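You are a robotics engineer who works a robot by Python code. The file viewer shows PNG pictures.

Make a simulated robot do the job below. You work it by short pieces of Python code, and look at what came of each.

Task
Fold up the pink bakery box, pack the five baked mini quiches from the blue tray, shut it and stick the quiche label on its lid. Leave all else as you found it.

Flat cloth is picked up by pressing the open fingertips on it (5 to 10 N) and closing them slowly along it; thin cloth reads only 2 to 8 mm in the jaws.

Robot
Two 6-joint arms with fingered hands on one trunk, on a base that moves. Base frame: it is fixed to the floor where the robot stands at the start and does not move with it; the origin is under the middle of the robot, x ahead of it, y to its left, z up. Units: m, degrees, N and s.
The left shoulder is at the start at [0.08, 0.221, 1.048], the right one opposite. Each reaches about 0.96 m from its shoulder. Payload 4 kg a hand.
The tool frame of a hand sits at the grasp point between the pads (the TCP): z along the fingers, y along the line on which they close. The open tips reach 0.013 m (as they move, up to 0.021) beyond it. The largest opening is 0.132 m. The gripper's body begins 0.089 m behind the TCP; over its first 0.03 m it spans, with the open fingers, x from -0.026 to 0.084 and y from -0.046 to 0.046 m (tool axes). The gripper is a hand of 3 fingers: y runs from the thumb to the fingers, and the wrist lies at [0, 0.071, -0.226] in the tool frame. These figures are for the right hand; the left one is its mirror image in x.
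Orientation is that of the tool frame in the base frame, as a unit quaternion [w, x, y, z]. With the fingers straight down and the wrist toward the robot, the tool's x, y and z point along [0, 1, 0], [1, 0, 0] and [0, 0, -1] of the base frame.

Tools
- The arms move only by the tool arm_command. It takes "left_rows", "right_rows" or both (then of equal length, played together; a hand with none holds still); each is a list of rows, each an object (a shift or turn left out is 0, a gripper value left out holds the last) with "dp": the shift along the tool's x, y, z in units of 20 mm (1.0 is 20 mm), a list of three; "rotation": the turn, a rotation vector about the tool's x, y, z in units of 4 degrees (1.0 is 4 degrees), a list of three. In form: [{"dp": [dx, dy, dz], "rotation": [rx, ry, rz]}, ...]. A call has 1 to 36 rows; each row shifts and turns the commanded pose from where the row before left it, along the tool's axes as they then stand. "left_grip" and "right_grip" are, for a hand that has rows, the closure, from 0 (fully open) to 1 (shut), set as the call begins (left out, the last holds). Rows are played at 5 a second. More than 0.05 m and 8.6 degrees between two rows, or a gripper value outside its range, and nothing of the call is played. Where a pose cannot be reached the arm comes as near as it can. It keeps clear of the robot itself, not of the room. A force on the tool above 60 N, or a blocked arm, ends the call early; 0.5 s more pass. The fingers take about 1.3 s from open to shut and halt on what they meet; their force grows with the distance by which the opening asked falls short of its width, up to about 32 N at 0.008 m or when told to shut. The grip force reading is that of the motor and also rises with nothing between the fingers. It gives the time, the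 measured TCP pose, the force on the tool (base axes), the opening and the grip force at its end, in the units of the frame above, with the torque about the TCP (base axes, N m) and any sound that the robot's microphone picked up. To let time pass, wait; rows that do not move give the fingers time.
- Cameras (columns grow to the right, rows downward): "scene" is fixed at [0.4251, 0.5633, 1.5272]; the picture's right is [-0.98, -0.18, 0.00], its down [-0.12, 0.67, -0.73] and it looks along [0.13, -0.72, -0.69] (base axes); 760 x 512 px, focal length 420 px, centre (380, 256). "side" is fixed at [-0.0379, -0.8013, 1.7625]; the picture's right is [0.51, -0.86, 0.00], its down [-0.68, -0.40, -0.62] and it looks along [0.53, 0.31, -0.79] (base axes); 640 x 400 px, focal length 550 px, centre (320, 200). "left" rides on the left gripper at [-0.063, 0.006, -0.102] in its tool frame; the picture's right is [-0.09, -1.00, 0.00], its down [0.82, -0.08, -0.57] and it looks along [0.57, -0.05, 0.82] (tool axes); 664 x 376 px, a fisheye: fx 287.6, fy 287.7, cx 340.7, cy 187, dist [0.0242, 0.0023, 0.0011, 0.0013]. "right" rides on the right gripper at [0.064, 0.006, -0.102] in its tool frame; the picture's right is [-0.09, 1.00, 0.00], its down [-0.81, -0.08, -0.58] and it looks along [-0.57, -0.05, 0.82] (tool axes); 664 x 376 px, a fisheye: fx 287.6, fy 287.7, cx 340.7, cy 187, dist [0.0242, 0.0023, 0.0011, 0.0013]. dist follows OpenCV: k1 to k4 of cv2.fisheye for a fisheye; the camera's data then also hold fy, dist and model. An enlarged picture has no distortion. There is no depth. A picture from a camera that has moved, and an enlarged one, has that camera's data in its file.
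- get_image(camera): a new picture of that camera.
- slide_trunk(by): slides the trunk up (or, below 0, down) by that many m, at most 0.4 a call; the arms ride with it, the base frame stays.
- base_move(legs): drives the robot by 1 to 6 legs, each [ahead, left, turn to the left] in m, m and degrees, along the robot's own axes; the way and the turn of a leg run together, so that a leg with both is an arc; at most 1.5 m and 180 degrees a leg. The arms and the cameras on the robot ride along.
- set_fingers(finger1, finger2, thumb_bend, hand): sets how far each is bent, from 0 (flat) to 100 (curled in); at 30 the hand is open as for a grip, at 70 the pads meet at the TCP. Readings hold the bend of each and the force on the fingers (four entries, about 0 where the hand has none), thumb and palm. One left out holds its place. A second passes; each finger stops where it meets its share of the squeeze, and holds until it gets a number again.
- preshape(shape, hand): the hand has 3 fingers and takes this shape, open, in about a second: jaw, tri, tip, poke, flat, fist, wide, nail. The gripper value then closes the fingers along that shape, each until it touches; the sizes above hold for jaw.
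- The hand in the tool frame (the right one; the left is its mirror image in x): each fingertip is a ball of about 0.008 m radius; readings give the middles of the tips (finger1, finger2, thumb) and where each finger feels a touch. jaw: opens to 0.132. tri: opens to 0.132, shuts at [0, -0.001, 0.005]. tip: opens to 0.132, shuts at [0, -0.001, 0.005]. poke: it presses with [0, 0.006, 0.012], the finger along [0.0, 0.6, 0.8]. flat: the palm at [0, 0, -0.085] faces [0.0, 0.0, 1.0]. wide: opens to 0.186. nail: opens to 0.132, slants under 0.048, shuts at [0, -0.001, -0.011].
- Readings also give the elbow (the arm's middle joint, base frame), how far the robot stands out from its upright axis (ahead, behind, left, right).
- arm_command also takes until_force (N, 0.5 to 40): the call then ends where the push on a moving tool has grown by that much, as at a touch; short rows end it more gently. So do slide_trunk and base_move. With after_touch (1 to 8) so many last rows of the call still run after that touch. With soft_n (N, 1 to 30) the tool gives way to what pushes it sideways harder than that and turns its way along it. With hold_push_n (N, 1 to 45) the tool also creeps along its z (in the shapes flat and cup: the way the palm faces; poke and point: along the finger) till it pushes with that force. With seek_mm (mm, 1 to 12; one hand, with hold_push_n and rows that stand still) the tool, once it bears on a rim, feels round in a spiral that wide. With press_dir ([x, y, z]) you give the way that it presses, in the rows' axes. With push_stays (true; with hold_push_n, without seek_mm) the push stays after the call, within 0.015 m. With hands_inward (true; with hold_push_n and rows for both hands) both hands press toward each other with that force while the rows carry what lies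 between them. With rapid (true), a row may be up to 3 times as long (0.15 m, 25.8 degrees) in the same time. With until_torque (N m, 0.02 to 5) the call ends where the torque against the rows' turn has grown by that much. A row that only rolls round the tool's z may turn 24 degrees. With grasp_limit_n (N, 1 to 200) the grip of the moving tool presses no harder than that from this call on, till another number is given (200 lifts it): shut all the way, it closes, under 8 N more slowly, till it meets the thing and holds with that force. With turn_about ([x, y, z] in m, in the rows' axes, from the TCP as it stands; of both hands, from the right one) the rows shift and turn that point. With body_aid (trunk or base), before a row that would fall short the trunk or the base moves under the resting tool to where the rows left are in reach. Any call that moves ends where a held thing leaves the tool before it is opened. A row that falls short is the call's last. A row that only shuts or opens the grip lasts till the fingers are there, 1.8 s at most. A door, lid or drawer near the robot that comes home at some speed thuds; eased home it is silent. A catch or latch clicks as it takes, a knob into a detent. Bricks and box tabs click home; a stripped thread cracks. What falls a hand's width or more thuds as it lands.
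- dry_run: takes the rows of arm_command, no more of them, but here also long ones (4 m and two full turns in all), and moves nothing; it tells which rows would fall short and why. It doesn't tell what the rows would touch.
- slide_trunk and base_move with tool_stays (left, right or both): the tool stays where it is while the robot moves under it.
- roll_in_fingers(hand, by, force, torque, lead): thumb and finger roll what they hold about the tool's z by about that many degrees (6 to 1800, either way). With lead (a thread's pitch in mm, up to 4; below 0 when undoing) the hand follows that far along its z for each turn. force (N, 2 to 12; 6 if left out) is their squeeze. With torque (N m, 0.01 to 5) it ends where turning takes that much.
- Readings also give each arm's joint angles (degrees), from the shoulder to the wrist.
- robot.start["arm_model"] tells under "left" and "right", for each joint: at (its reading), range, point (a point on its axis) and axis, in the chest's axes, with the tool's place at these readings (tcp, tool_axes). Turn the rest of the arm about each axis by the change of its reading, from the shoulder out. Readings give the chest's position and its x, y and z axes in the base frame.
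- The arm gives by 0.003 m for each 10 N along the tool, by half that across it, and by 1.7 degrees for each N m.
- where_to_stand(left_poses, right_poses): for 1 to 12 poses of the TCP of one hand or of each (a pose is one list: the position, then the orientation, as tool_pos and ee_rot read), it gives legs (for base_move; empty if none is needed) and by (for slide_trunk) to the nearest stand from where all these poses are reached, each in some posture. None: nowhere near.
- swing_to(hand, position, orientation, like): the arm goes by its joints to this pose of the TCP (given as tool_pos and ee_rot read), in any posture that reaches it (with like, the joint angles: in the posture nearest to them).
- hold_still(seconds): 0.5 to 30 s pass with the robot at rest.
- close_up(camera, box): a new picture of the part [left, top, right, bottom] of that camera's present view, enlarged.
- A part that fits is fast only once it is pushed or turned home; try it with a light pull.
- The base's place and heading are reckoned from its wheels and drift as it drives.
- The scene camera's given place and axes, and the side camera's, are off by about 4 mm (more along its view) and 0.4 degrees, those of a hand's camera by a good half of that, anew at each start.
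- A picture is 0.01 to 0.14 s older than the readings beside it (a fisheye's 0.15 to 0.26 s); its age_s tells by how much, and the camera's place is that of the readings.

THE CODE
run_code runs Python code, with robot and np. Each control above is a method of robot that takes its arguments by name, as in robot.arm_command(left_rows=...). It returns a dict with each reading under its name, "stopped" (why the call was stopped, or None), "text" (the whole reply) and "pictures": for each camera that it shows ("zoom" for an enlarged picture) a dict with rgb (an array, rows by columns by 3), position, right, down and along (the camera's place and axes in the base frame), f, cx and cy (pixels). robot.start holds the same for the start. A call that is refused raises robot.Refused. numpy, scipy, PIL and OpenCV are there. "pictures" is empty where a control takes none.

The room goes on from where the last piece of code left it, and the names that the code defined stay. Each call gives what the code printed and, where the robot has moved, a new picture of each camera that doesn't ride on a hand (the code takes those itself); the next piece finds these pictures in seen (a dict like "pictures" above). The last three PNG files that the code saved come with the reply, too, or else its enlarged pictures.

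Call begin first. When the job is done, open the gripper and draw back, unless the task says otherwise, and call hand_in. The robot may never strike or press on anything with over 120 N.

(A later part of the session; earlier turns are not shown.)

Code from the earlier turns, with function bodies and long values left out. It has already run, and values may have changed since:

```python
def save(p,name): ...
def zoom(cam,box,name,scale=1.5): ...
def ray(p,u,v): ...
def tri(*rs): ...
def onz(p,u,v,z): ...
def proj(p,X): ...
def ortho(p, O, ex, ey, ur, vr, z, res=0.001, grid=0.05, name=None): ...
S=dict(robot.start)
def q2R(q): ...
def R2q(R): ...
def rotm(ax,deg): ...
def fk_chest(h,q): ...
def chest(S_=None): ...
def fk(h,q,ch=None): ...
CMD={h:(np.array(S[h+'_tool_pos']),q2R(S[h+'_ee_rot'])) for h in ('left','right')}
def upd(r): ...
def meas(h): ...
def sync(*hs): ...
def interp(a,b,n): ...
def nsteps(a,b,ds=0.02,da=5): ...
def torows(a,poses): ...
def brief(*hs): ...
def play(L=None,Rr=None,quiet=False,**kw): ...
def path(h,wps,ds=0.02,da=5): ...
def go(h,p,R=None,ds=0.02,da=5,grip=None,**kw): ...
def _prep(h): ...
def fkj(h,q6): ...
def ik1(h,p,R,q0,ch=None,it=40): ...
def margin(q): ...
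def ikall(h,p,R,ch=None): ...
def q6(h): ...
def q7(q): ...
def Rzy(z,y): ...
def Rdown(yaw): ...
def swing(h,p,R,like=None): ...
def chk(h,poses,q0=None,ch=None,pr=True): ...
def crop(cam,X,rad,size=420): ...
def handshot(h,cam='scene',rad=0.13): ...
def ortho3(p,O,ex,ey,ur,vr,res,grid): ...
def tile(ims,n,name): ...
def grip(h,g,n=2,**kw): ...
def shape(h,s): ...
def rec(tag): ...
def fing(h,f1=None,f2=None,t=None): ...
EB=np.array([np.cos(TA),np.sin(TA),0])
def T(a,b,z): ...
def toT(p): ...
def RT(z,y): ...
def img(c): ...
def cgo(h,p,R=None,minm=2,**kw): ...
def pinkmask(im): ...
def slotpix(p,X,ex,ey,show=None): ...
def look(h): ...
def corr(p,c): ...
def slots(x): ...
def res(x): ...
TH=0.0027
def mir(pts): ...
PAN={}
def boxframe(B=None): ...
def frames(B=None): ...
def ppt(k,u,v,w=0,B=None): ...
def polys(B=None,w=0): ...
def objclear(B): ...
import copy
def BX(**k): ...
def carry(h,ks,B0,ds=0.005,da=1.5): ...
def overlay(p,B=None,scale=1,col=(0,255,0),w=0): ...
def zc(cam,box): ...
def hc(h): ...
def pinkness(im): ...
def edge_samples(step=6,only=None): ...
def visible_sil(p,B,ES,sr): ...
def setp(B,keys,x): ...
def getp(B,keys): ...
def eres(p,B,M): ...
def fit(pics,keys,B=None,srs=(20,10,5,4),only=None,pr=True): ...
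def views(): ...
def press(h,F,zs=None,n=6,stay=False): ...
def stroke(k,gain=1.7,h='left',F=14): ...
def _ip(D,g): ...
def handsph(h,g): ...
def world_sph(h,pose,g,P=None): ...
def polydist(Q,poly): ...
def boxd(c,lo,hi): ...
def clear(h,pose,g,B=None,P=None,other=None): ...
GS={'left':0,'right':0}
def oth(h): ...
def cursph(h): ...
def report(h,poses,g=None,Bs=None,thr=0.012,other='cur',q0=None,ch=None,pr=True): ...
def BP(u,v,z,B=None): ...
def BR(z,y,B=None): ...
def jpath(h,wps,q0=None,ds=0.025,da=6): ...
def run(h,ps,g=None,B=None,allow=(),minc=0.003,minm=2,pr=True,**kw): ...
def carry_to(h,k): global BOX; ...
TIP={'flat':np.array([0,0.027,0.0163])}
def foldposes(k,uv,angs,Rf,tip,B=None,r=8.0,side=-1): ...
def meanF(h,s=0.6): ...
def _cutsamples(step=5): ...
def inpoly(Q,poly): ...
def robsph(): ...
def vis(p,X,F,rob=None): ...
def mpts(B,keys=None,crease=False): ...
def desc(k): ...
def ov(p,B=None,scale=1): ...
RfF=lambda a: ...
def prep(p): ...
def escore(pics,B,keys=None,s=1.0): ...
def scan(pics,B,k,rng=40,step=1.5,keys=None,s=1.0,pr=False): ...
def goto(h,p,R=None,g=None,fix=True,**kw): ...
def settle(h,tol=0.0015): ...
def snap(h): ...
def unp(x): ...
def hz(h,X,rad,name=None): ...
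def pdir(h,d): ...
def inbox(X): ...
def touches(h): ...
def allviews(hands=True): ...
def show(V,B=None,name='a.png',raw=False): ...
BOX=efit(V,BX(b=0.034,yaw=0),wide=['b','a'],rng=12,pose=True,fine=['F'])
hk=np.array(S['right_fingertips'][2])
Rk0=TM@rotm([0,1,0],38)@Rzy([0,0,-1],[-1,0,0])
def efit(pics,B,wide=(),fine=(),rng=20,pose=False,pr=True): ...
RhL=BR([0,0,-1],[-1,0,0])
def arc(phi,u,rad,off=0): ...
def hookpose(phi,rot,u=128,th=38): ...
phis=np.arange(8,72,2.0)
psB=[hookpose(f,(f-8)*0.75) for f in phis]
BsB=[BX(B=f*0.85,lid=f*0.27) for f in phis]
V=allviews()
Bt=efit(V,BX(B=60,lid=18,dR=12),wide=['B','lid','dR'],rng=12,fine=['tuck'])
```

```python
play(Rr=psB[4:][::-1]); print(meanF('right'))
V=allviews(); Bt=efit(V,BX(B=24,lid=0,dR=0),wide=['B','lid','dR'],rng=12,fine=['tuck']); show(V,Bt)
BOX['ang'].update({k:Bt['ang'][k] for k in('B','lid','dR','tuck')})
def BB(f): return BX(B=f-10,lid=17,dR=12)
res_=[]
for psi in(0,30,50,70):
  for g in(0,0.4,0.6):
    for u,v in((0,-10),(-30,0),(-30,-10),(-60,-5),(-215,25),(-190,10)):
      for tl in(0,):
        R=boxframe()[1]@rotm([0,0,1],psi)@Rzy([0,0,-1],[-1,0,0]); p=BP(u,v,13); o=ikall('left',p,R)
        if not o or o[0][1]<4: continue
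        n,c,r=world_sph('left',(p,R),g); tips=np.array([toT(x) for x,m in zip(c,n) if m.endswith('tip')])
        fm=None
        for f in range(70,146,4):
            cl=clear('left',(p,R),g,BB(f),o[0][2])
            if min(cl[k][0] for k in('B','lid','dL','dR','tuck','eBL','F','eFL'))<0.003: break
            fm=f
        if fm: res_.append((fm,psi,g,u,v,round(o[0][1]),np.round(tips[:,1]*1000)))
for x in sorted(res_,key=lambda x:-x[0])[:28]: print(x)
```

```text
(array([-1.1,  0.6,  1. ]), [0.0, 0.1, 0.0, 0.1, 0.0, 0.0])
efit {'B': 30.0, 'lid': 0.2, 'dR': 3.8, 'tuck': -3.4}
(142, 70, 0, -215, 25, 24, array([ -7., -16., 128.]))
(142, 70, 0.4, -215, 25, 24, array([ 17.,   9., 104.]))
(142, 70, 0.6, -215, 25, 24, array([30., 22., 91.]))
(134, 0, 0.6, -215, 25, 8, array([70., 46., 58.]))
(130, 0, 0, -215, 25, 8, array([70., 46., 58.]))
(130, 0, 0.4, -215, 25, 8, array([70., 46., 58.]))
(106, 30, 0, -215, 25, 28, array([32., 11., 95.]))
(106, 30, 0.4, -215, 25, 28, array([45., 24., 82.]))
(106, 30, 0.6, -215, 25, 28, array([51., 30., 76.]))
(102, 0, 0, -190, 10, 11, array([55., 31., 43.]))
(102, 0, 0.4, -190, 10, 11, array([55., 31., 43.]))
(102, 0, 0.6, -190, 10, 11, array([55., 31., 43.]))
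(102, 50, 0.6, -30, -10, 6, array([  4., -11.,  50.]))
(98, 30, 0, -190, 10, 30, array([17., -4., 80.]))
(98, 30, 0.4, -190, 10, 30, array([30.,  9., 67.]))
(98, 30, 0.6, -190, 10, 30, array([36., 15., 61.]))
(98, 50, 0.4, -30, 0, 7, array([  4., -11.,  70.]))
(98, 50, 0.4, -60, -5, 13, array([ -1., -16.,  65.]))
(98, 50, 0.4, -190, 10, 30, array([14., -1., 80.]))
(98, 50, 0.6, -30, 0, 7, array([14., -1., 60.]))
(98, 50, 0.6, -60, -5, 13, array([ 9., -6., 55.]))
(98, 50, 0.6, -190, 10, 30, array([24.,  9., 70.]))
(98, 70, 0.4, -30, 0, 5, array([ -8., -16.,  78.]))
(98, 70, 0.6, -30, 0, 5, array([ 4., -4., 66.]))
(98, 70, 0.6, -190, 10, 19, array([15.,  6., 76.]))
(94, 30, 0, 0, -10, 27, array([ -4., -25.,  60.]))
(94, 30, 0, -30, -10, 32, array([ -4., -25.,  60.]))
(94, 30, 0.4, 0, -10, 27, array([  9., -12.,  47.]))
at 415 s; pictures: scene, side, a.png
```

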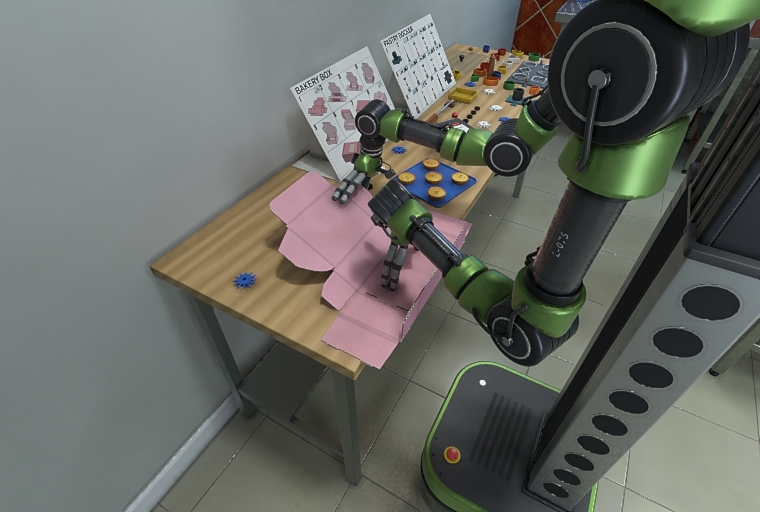

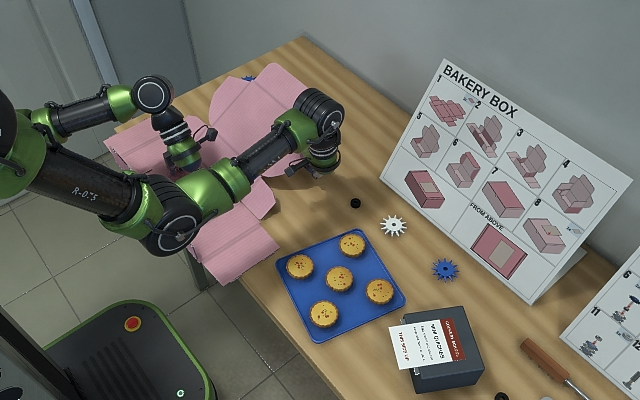

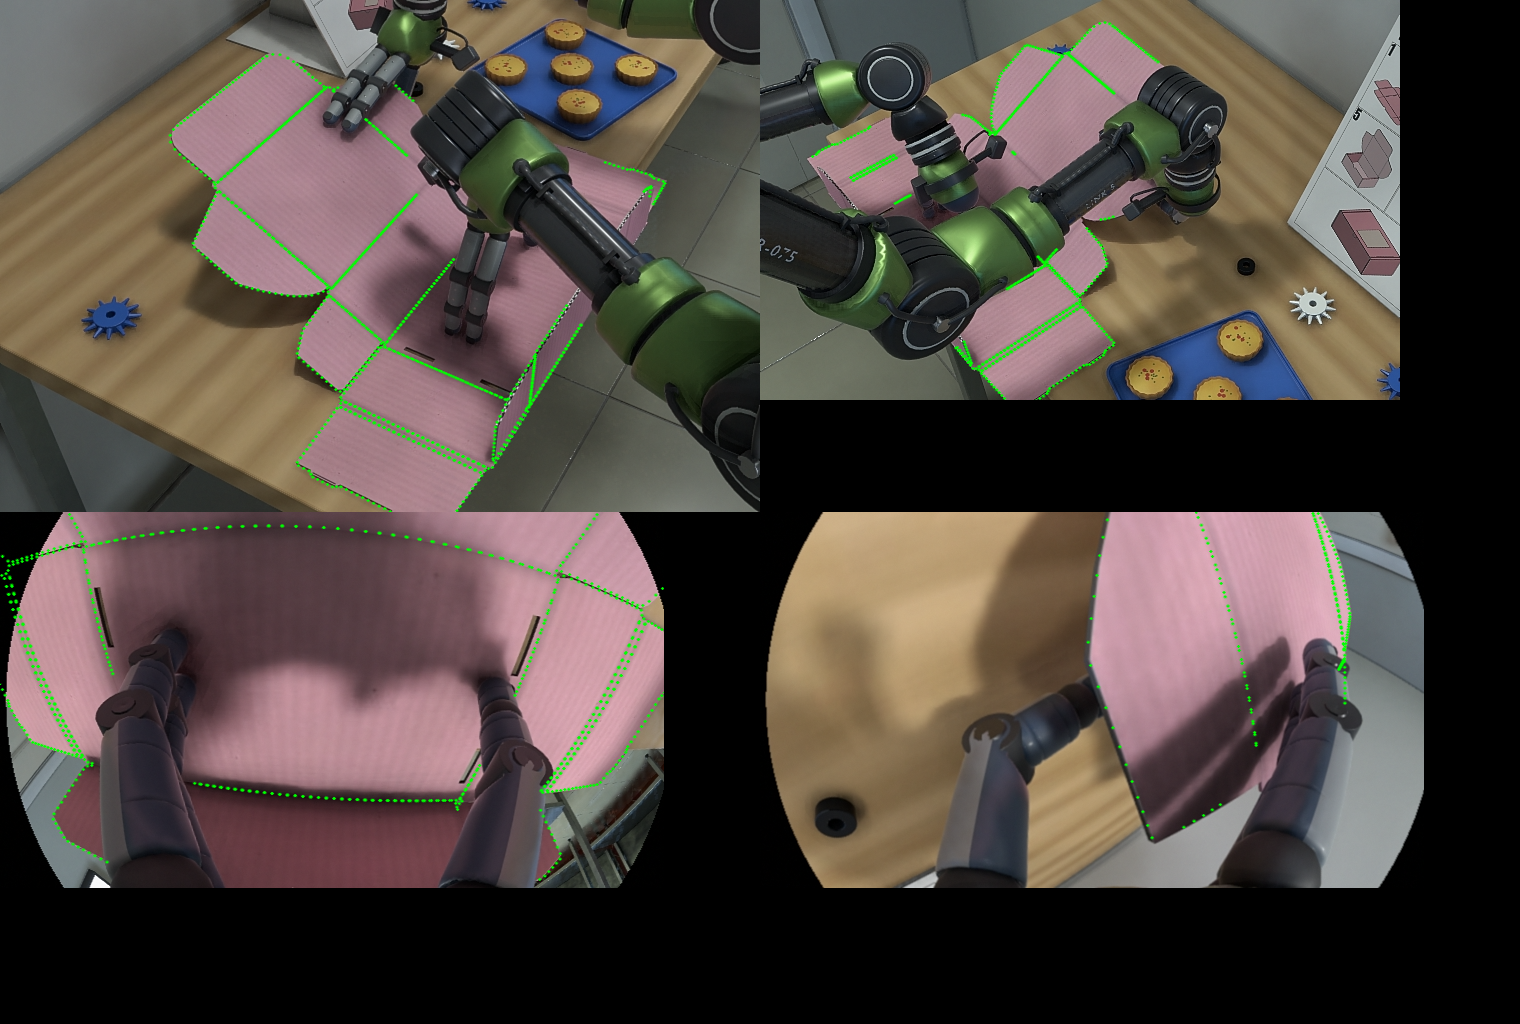

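```python
def lift(h,dz=0.015):
    r=go(h,CMD[h][0]+[0,0,dz],ds=0.005)
    if r['stopped']: go(h,CMD[h][0]+[0,0,dz*0.8],ds=0.005)
def hold(h,p,R,g,F,up=0.018,**kw):
    goto(h,p+[0,0,up],R,g,**kw)
    r=go(h,p-[0,0,0.008],ds=0.003,until_force=4)
    r=play(**{('L' if h=='left' else 'Rr'):[CMD[h]]*8},hold_push_n=F,push_stays=True,press_dir=pdir(h,[0,0,-1])); CMD[h]=(meas(h)[0],R); print('hold',h,inbox(meas(h)[0]),S[h+'_wrist_force'],S[h+'_finger forces'])
lift('left')
R=boxframe()[1]@rotm([0,0,1],45)@Rzy([0,0,-1],[-1,0,0]); hold('left',BP(-35,9,13),R,0.55,24)
for f in range(80,110,2):
    cl=clear('left',CMD['left'],0.55,BB(f)); m=min((cl[k],k) for k in('B','lid','dL','dR','tuck','eBL'))
    if m[0][0]<0.004: break
    fm=f
print(fm,m)
phis=np.arange(16,fm+1,2.0); psB=[hookpose(f,np.interp(f,[8,70,140],[0,46.5,85])) for f in phis]; BsB=[BX(B=max(30,f-10),lid=np.interp(f,[30,70],[0,17]),dR=np.interp(f,[30,70],[4,14])) for f in phis]
w,best,_=report('right',psB,Bs=BsB)
if w>3 and best['other'][0]>0.01:
    play(Rr=path('right',[psB[0]])+psB[1:]); print(meanF('right'))
    V=allviews(); Bt=efit(V,BsB[-1],wide=['B','lid','dR'],rng=8,fine=['tuck']); show(V,Bt)
```

```text
STOPPED: stopped in row 8 (left hand): the force on the tool changed by as much as was asked; the commanded pose now lies on the row's line, as far along as the tool got
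hold left [-35.5   9.6  14.5] [-3.8, 3.2, 24.7] [10.6, 8.1, 0.0, 0.0, 5.8, 0.1]
90 ((0.0033547191088403043, 'cam'), 'lid')
right worst margin 17.3 end q [ -8. -27. 130. -12. -46. -77.] min elbow z 1.022 min wrist z 1.059 min|q5| 46
   n=38 maxdq=3 near: {'lid': '-3 f2_tip @0', 'dR': '-10 th_1 @17'}
(array([ 0.1,  1.8, -0.3]), [0.0, 0.0, 0.0, 0.0, 1.0, 0.0])
efit {'B': 79.8, 'lid': 17.1, 'dR': 9.3, 'tuck': -5.5}
at 434 s; pictures: scene, side, a.png
```

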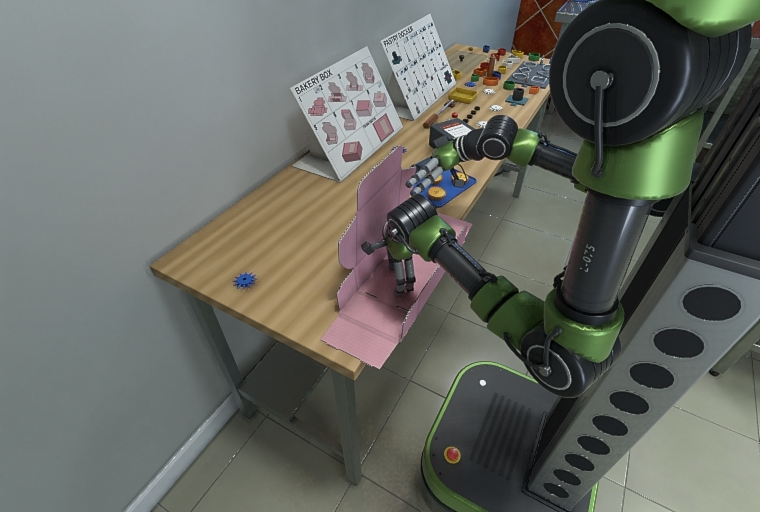

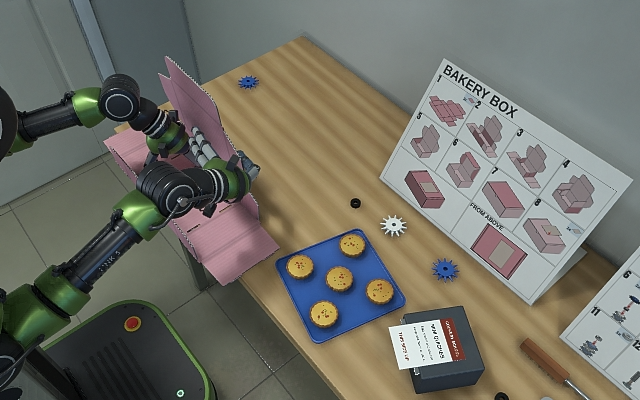

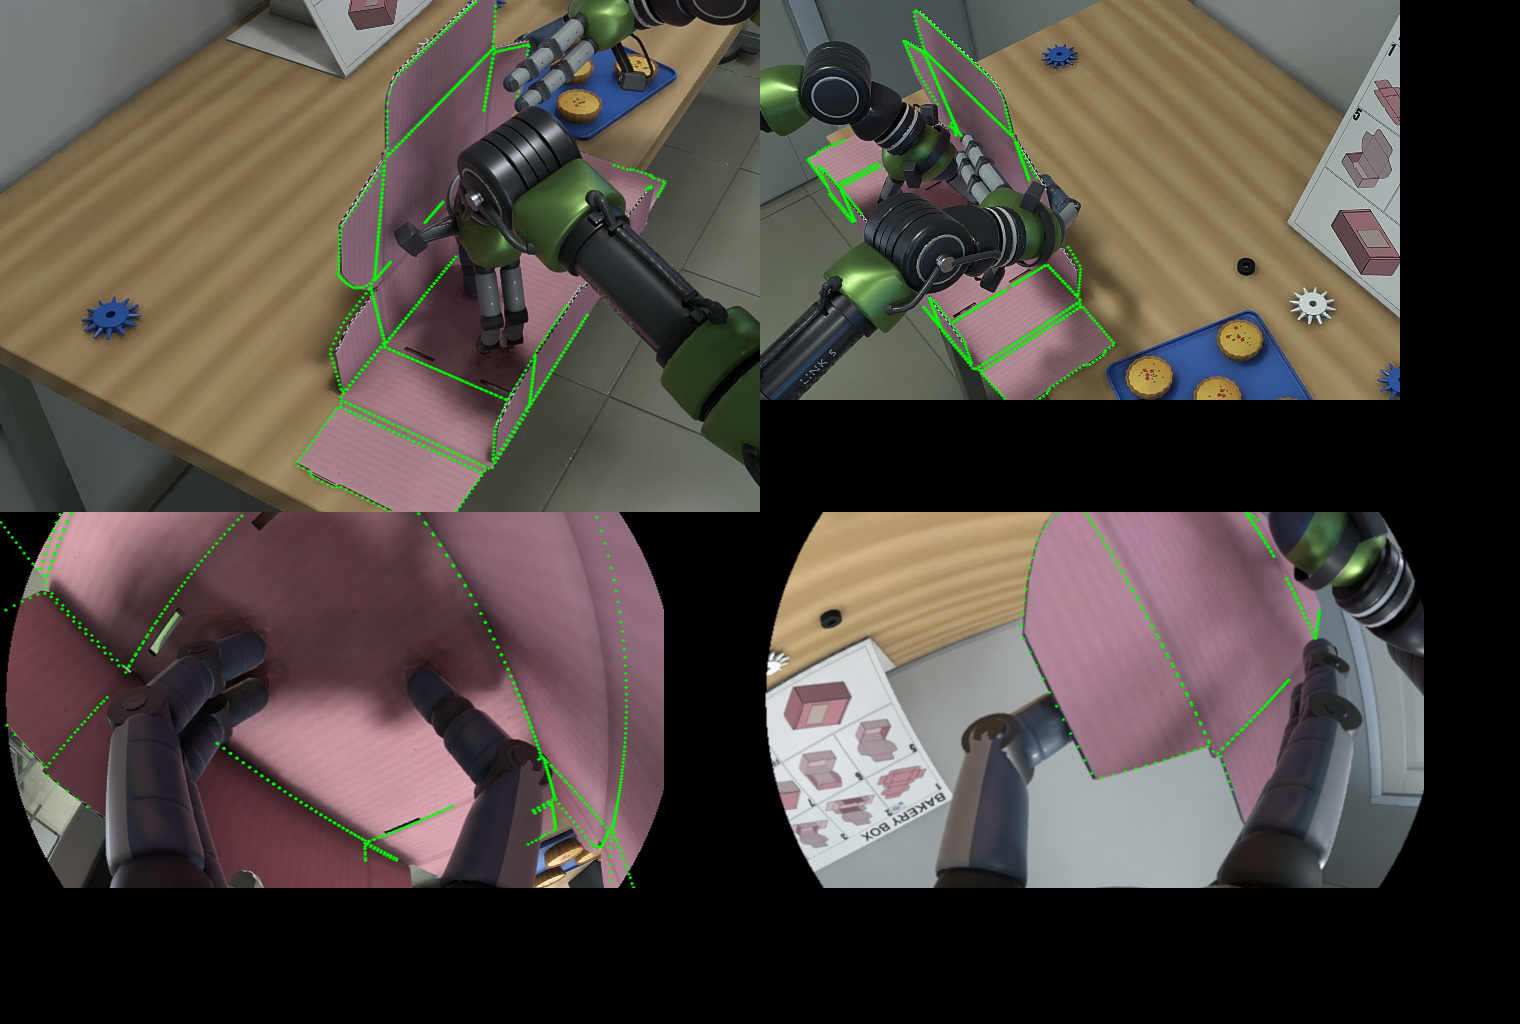

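```python
play(Rr=psB[12:][::-1])
V=allviews(); Bt=efit(V,BX(B=52,lid=0,dR=4,tuck=0),wide=['B','lid','dR'],rng=12,fine=['tuck']); show(V,Bt)
BOX['ang'].update({k:Bt['ang'][k] for k in('B','lid','dR','tuck')})
lift('left'); goto('left',BP(-35,0,110))
R=boxframe()[1]@rotm([0,0,1],70)@Rzy([0,0,-1],[-1,0,0]); goto('left',BP(-215,20,110),R,0.38,pr=True); hold('left',BP(-218,20,13),R,0.38,24)
phis=np.arange(40,139,2.0); BsB=[BX(B=max(BOX['ang']['B'],f-9),lid=np.interp(f,[50,85],[0,16]),dR=np.interp(f,[50,85],[4,10])) for f in phis]
for rot1,th1 in((85,38),(70,38),(60,50),(75,60)):
    psB=[hookpose(f,np.interp(f,[8,70,140],[0,46.5,rot1]),th=np.interp(f,[70,140],[38,th1])) for f in phis]; print(rot1,th1); report('right',psB,Bs=BsB)
print({k:v for k,v in clear('left',CMD['left'],0.38,BsB[-1]).items() if v[0]<0.02})
```

```text
efit {'B': 52.2, 'lid': -0.0, 'dR': 3.5, 'tuck': 1.5}
left worst margin 11.2 end q [  9. -16. 131.  18. -79. 154.] min elbow z 1.025 min wrist z 1.138 min|q5| 78
   n=10 maxdq=3 near: {}
STOPPED: stopped in row 8 (left hand): the force on the tool changed by as much as was asked; the commanded pose now lies on the row's line, as far along as the tool got
hold left [-215.6   20.9   14.5] [-4.6, 1.2, 23.5] [3.7, 13.1, 0.0, 0.0, 7.6, 0.0]
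85 38
right worst margin 16.9 end q [ -34.  -46.  113. -110.  -39.   30.] min elbow z 1.023 min wrist z 0.943 min|q5| 20
   n=50 maxdq=8 near: {'lid': '-1 f2_tip @0', 'dR': '-11 th_1 @9', 'tuck': '3 f2_tip @49'}
70 38
right worst margin 14.3 end q [-28. -49. 123. -74. -29.  -7.] min elbow z 1.023 min wrist z 0.998 min|q5| 26
   n=50 maxdq=6 near: {'lid': '-1 f2_tip @0', 'dR': '-11 th_1 @9', 'tuck': '-11 f2_1 @47'}
60 50
right worst margin 13.9 end q [   8.  -45.  127.   38.  -28. -129.] min elbow z 1.023 min wrist z 1.021 min|q5| 28
   n=50 maxdq=4 near: {'lid': '-1 f2_tip @0', 'dR': '-11 th_1 @9', 'tuck': '-10 f2_1 @42'}
75 60
right worst margin -8.4 end q [  26.  -41.  116.   84.  -44. -180.] min elbow z 1.023 min wrist z 0.968 min|q5| 32
   n=50 maxdq=5 near: {'lid': '-1 f2_tip @0', 'dR': '-11 th_1 @9', 'tuck': '-3 f2_2 @49'}
{'eBL': (0.011897474100311632, 'th_2'), 'SL': (0.010184518677249312, 'th_tip'), 'TL': (0.004775719342378068, 'th_tip'), 'IL': (0.00010000000000007095, 'f1_tip'), 'table': (0.0028000000000000316, 'f1_tip')}
at 452 s; pictures: scene, side, a.png
```

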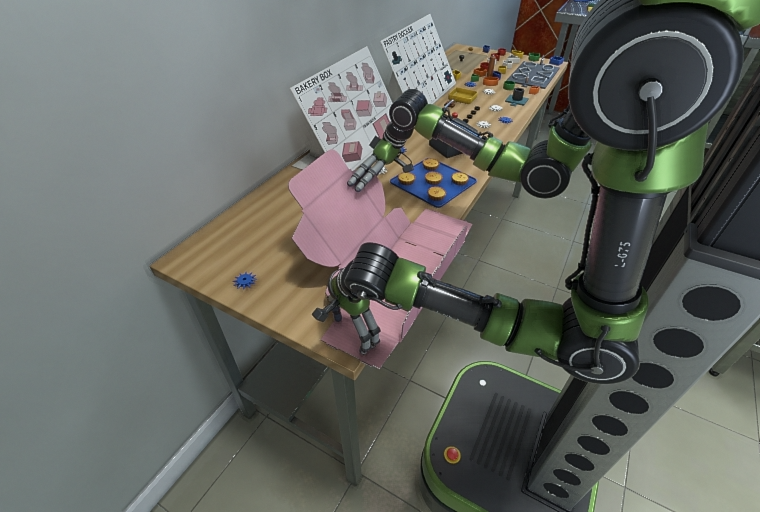

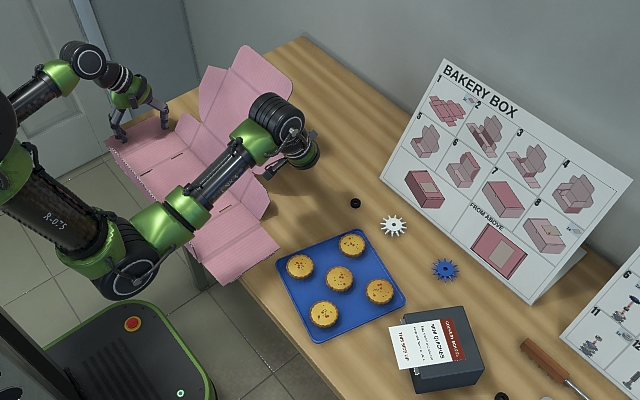

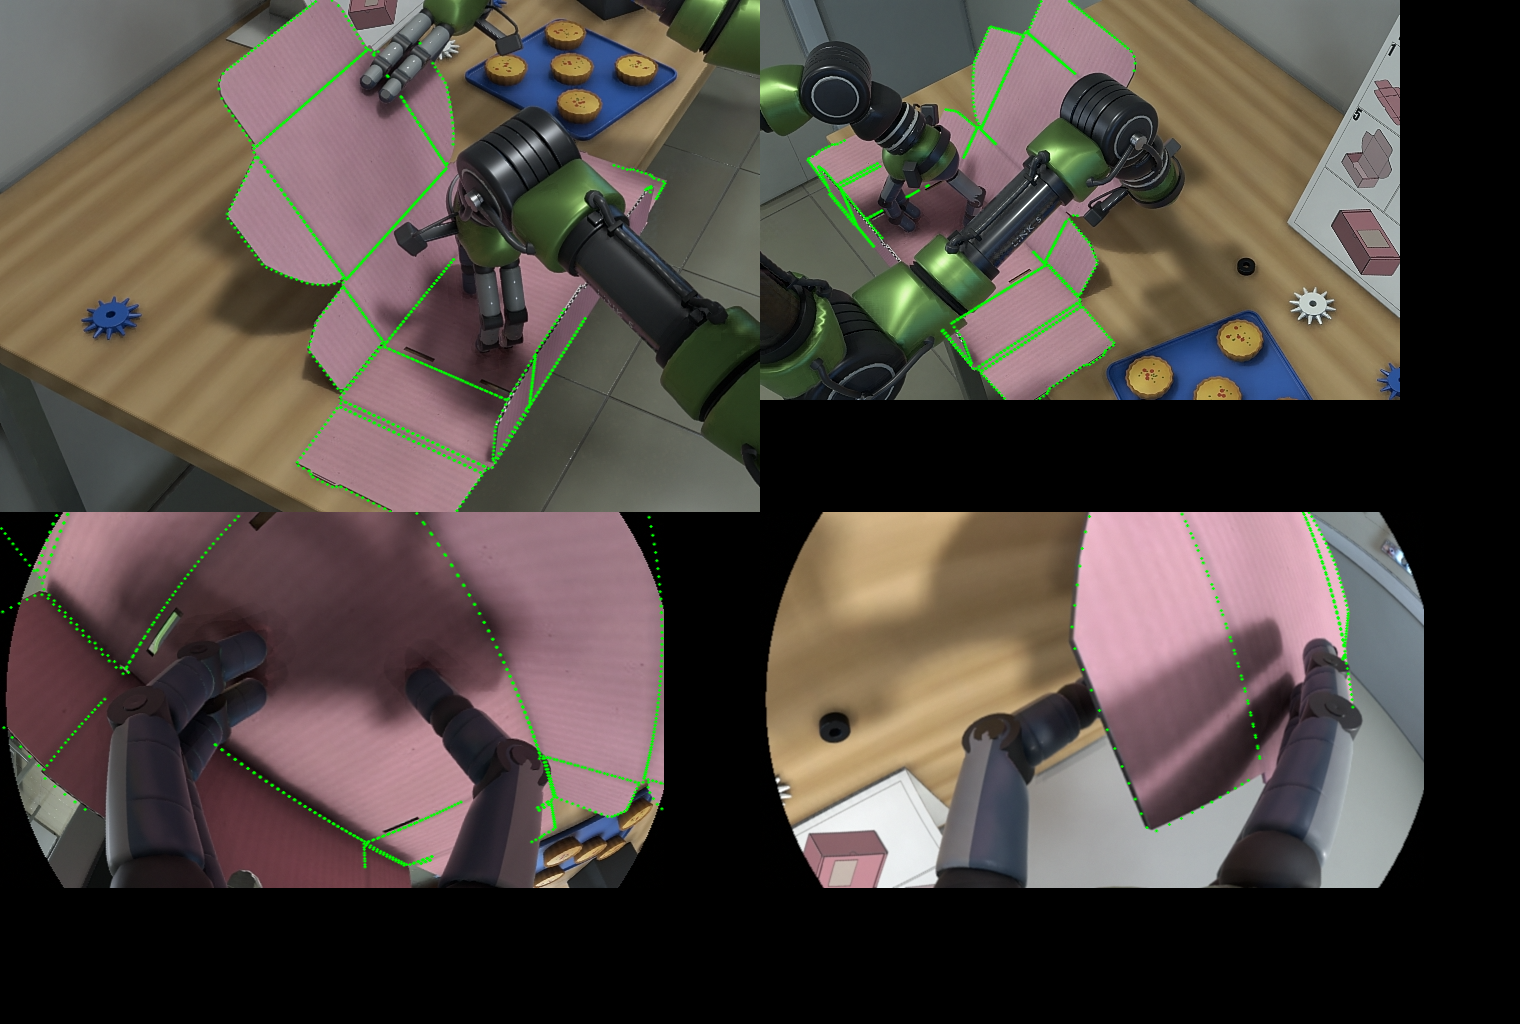

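```python
psB=[hookpose(f,np.interp(f,[8,70,140],[0,46.5,88])) for f in phis]
i1=int(np.where(phis==128)[0][0])
for a,b in((0,20),(20,32),(32,i1+1)):
    r=play(Rr=psB[a:b]); print(phis[b-1],meanF('right'),np.round((meas('right')[0]-CMD['right'][0])*1000,1))
    if r['stopped']: break
V=allviews(); Bt=efit(V,BX(B=119,lid=16,dR=10),wide=['B','lid','dR'],rng=8,fine=['tuck'],pose=True); show(V,Bt)
play(Rr=psB[16:i1+1][::-1])
V=allviews(); Bt=efit(V,BX(B=85,lid=0,dR=4),wide=['B','lid','dR'],rng=10,fine=['tuck'],pose=True); show(V,Bt,'b.png')
```

```text
78.0 (array([0.4, 0.9, 0.1]), [0.1, 0.1, 0.0, 0.0, 0.8, 0.0]) [-2.9 -1.7  0.3]
102.0 (array([-0.3,  0.8,  0.2]), [0.0, 0.1, 0.0, 0.0, 1.0, 0.0]) [-2.6 -1.8  1.8]
128.0 (array([0.3, 2. , 0.8]), [0.0, 0.0, 0.0, 0.1, 0.8, 0.1]) [-3.  -1.6  1. ]
efit {'a': 295.7, 'b': 30.1, 'yaw': -0.6, 'B': 116.9, 'lid': 14.9, 'dR': 12.6, 'tuck': -0.3}
efit {'a': 295.8, 'b': 32.8, 'yaw': -0.4, 'B': 83.1, 'lid': -0.3, 'dR': 6.0, 'tuck': -0.4}
at 473 s; pictures: scene, side, a.png, b.png
```

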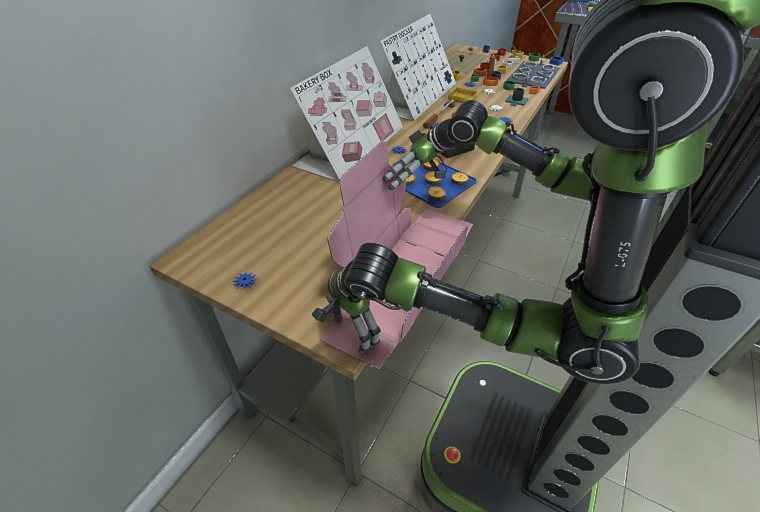

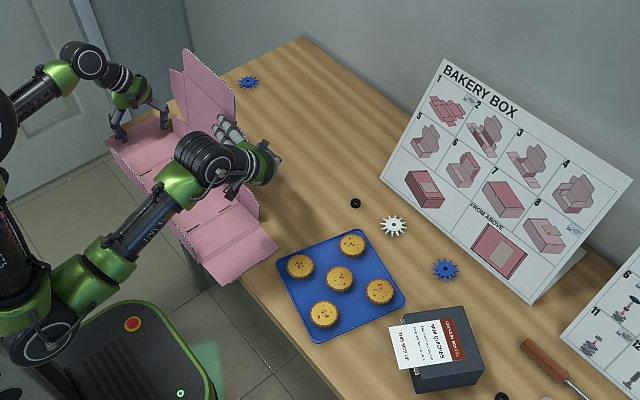

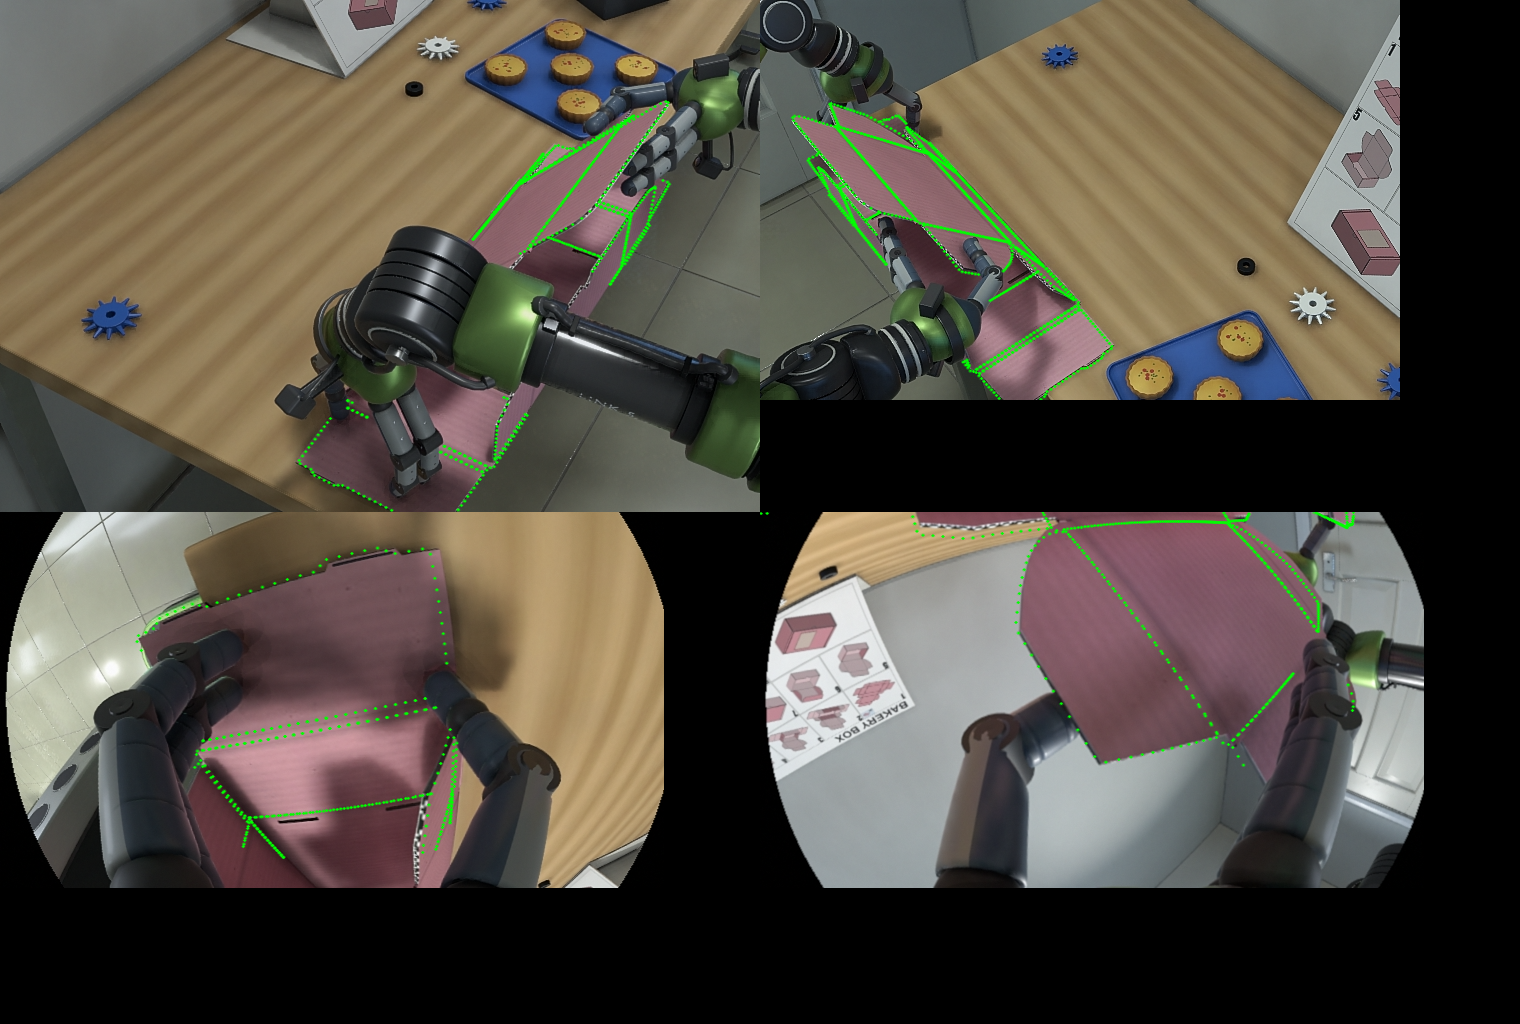

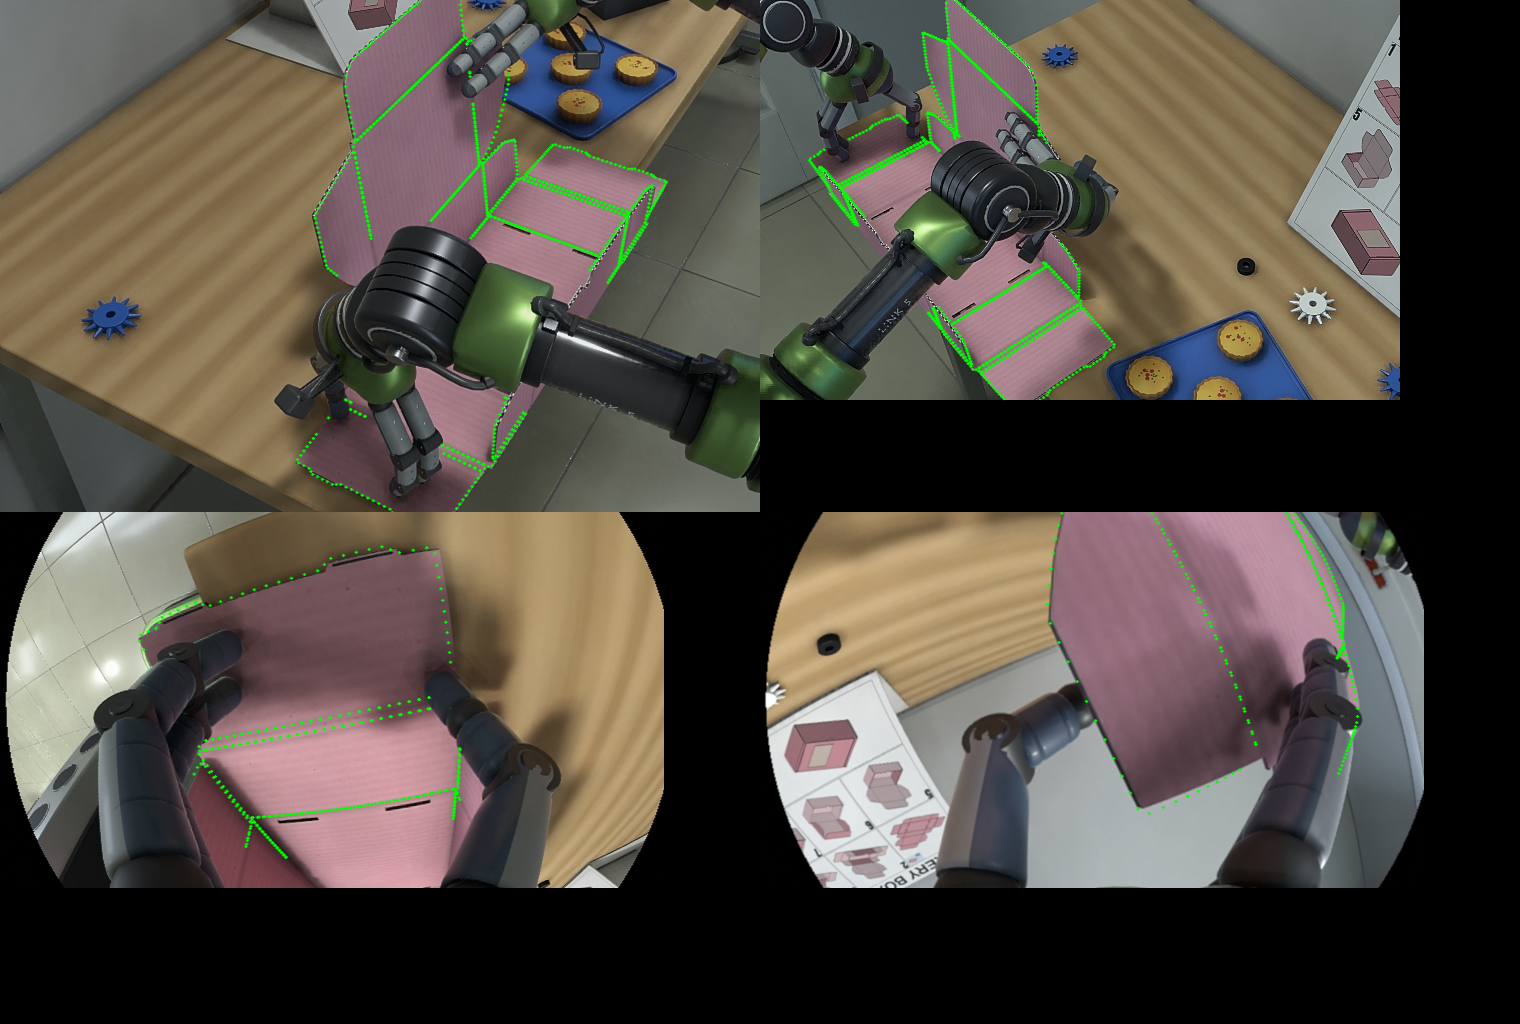

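```python
i2=int(np.where(phis==136)[0][0])
play(Rr=psB[16:i2+1:2]+[psB[i2]]*3)
play(Rr=psB[20:i2+1][::-2])
V=allviews(); Bt=efit(V,BX(B=90,lid=0,dR=6),wide=['B','lid','dR'],rng=8,fine=['tuck','F','eBL','eBR'],pose=True); show(V,Bt); BOX=Bt; print(meanF('right'))
```

```text
efit {'a': 295.7, 'b': 32.8, 'yaw': -0.4, 'B': 89.9, 'lid': 0.0, 'dR': 6.1, 'tuck': -0.5, 'F': 86.7, 'eBL': 0.7, 'eBR': 1.6}
(array([-0.2, -0.1,  0.1]), [0.1, 0.1, 0.1, 0.0, 0.0, 0.1])
at 481 s; pictures: scene, side, a.png
```

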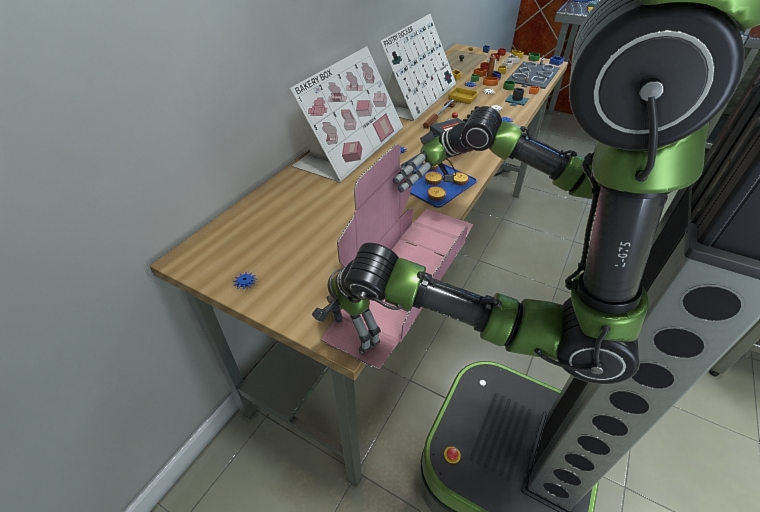

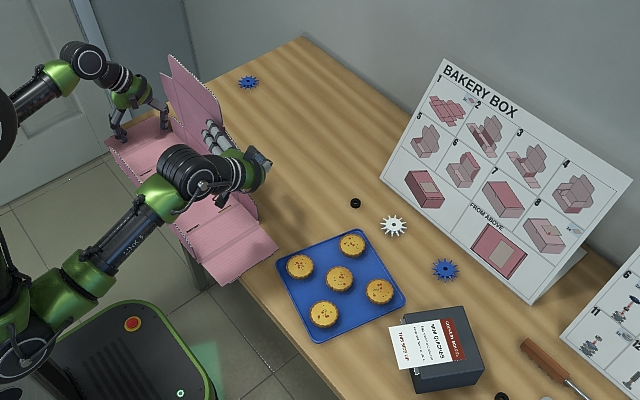

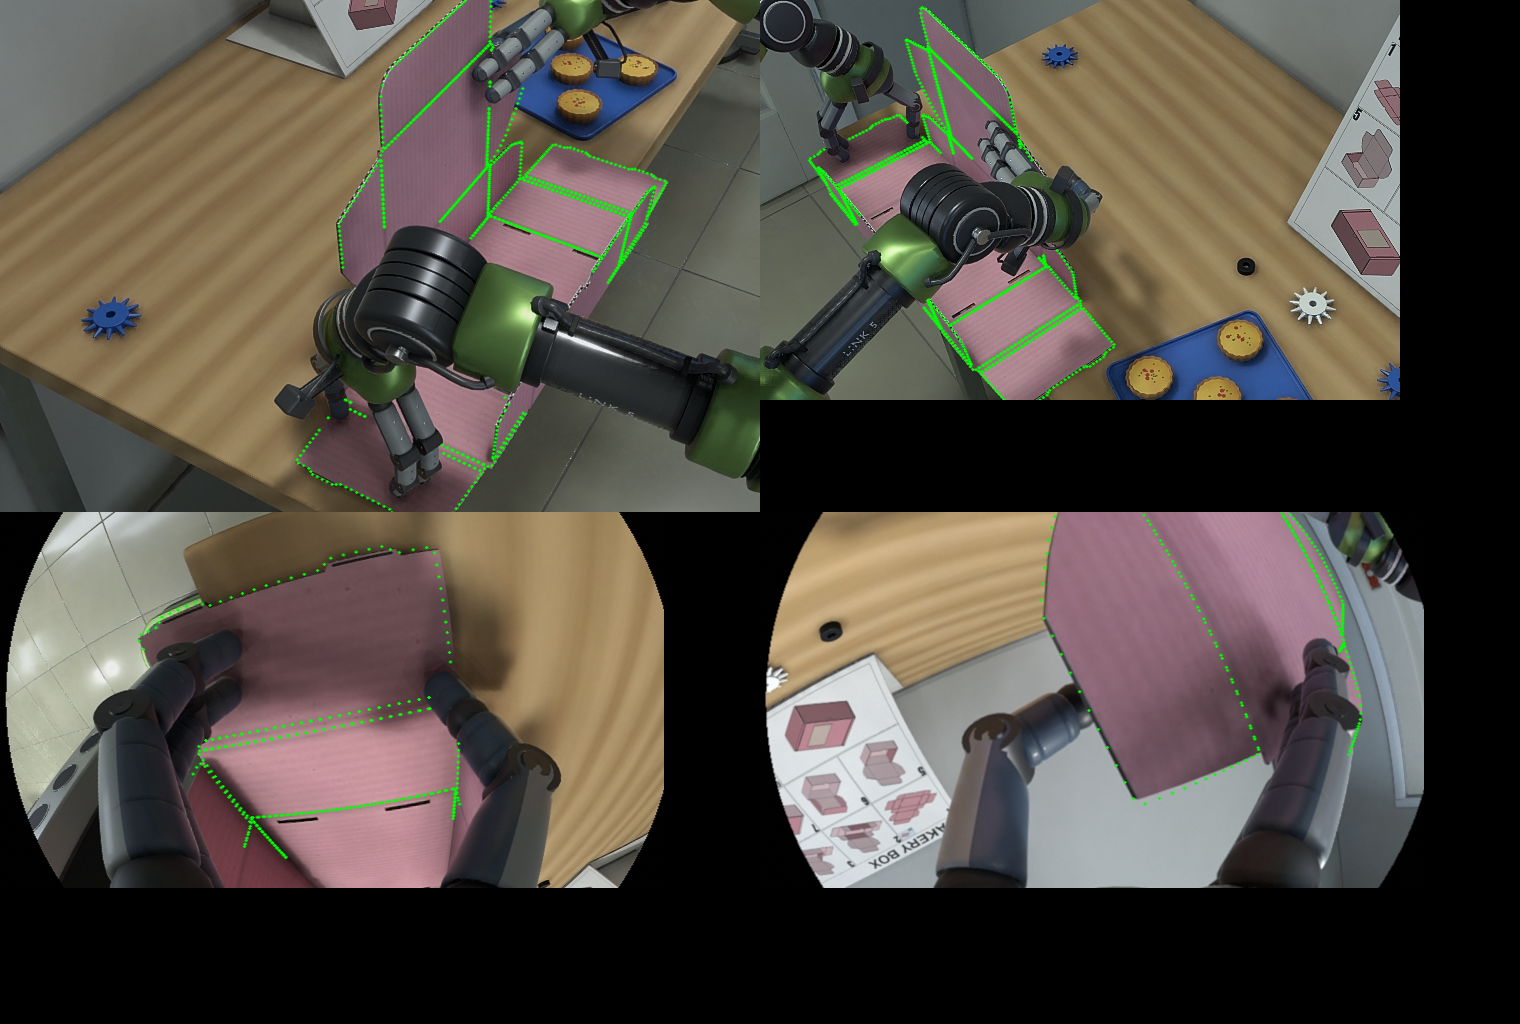

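```python
BOX['ang'].update(F=89.0,eBL=0,eBR=0,tuck=0)
ex=boxframe()[1][:,0]; sync('right')
run('right',path('right',[(CMD['right'][0]+0.075*ex,None),(CMD['right'][0]+0.15*ex-0.03*EB,None)]),allow=('dR','lid'))
shape('right','jaw'); shape('right','flat'); GS['right']='flat'
lift('left'); goto('left',BP(-218,5,110))
R=boxframe()[1]@rotm([0,0,1],50)@Rzy([0,0,-1],[-1,0,0]); goto('left',BP(-30,5,110),R,0.55,pr=True); hold('left',BP(-30,8,13),R,0.55,22)
def touchpose(h,g,k,uv,R,tip,B,side=-1,names=None,gap=0.0):
    t,Rk=frames(B)[k]; nrm=side*Rk[:,2]; p=t+Rk@np.array([uv[0],uv[1],0])/1000-R@tip
    n,c,r=handsph(h,g)
    if names: m=np.array([any(x.startswith(y) for y in names) for x in n]); c,r=c[m],r[m]
    l=((p+c@R.T)-t)@Rk; d=polydist(l[:,:2],PAN[k][3]); rr=r+TH/2; m=d<rr
    s=np.max(np.sqrt(rr[m]**2-d[m]**2)-side*l[m,2]); return p+nrm*(s+gap),R
def foldpath(h,g,k,uvf,Rf,tip,angs,B=None,**kw):
    ps=[];Bs=[]
    for a in angs:
        Bk=copy.deepcopy(B or BOX); Bk['ang'][k]=a; ps.append(touchpose(h,g,k,uvf(a),Rf(a),tip,Bk,**kw)); Bs.append(Bk)
    return ps,Bs
def earpath(k,amax,a0=-12,pitch=45,rad=48,zz=32):
    s=1 if k[2]=='R' else -1; f=1 if k[1]=='B' else -1; h='right' if s>0 else 'left'
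    Rf=lambda a: boxframe()[1]@rotm([0,0,1],s*f*np.interp(a,[0,125],[15,-12]))@rotm([0,1,0],s*(90-pitch))@Rzy([0,0,-1],[-s,0,0])
    return foldpath(h,'flat',k,lambda a:(s*(104.5+rad),f*(76.3+zz)),Rf,TIP['flat'],np.r_[np.arange(a0,amax-1,5),amax],names=['f1_','f2_'])
for k in('eBR','eFR'):
    ps,Bs=earpath(k,128); q0=ikall('right',*ps[0])[0][0]; print(k,np.round(q0)); report('right',ps,Bs=Bs,q0=q0)
    print([(kk,v) for kk,v in clear('left',CMD['left'],0.55,Bs[-1]).items() if v[0]<0.02])
```

```text
right worst margin 19.2 end q [  30.  -21.  128.   25.  -61. -122.] min elbow z 1.034 min wrist z 1.099 min|q5| 55
   n=9 maxdq=5 near: {'lid': '0 f2_tip @1', 'dR': '-1 f2_tip @2', 'tuck': '4 f2_1 @0'}
left worst margin 4.7 end q [-27. -12. 128.   9. -77. 167.] min elbow z 1.023 min wrist z 1.138 min|q5| 77
   n=10 maxdq=4 near: {'lid': '10 th_0 @4', 'dL': '7 th_0 @1', 'tuck': '11 cam @9'}
STOPPED: stopped in row 8 (left hand): the force on the tool changed by as much as was asked; the commanded pose now lies on the row's line, as far along as the tool got
hold left [-26.3   7.9  15.1] [-3.2, 2.8, 24.7] [7.5, 8.8, 0.0, 0.0, 7.6, 0.1]
eBR [   6.   10.   86.    5.  -98. -110.]
right worst margin 15.5 end q [ -3. -12. 110.   5. -97. -74.] min elbow z 1.023 min wrist z 1.037 min|q5| 97
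   n=29 maxdq=2 near: {'eBR': '-0 f1_1 @0'}
[('base', (0.0007999999999999904, 'f1_tip')), ('B', (0.012532136509512857, 'th_0')), ('lid', (0.00776018910423313, 'cam')), ('dL', (0.01153400189491774, 'cam')), ('table', (0.0034999999999999545, 'f1_tip'))]
eFR [ 15. -34. 125.   5. -91. -90.]
right worst margin 15.8 end q [ -3. -12. 110.   5. -99. -98.] min elbow z 1.025 min wrist z 1.036 min|q5| 91
   n=29 maxdq=1 near: {'eFR': '-0 f2_tip @13'}
[('base', (0.0007999999999999904, 'f1_tip')), ('B', (0.012532136509512857, 'th_0')), ('lid', (0.00776018910423313, 'cam')), ('dL', (0.01153400189491774, 'cam')), ('table', (0.0034999999999999545, 'f1_tip'))]
at 499 s; pictures: scene, side
```

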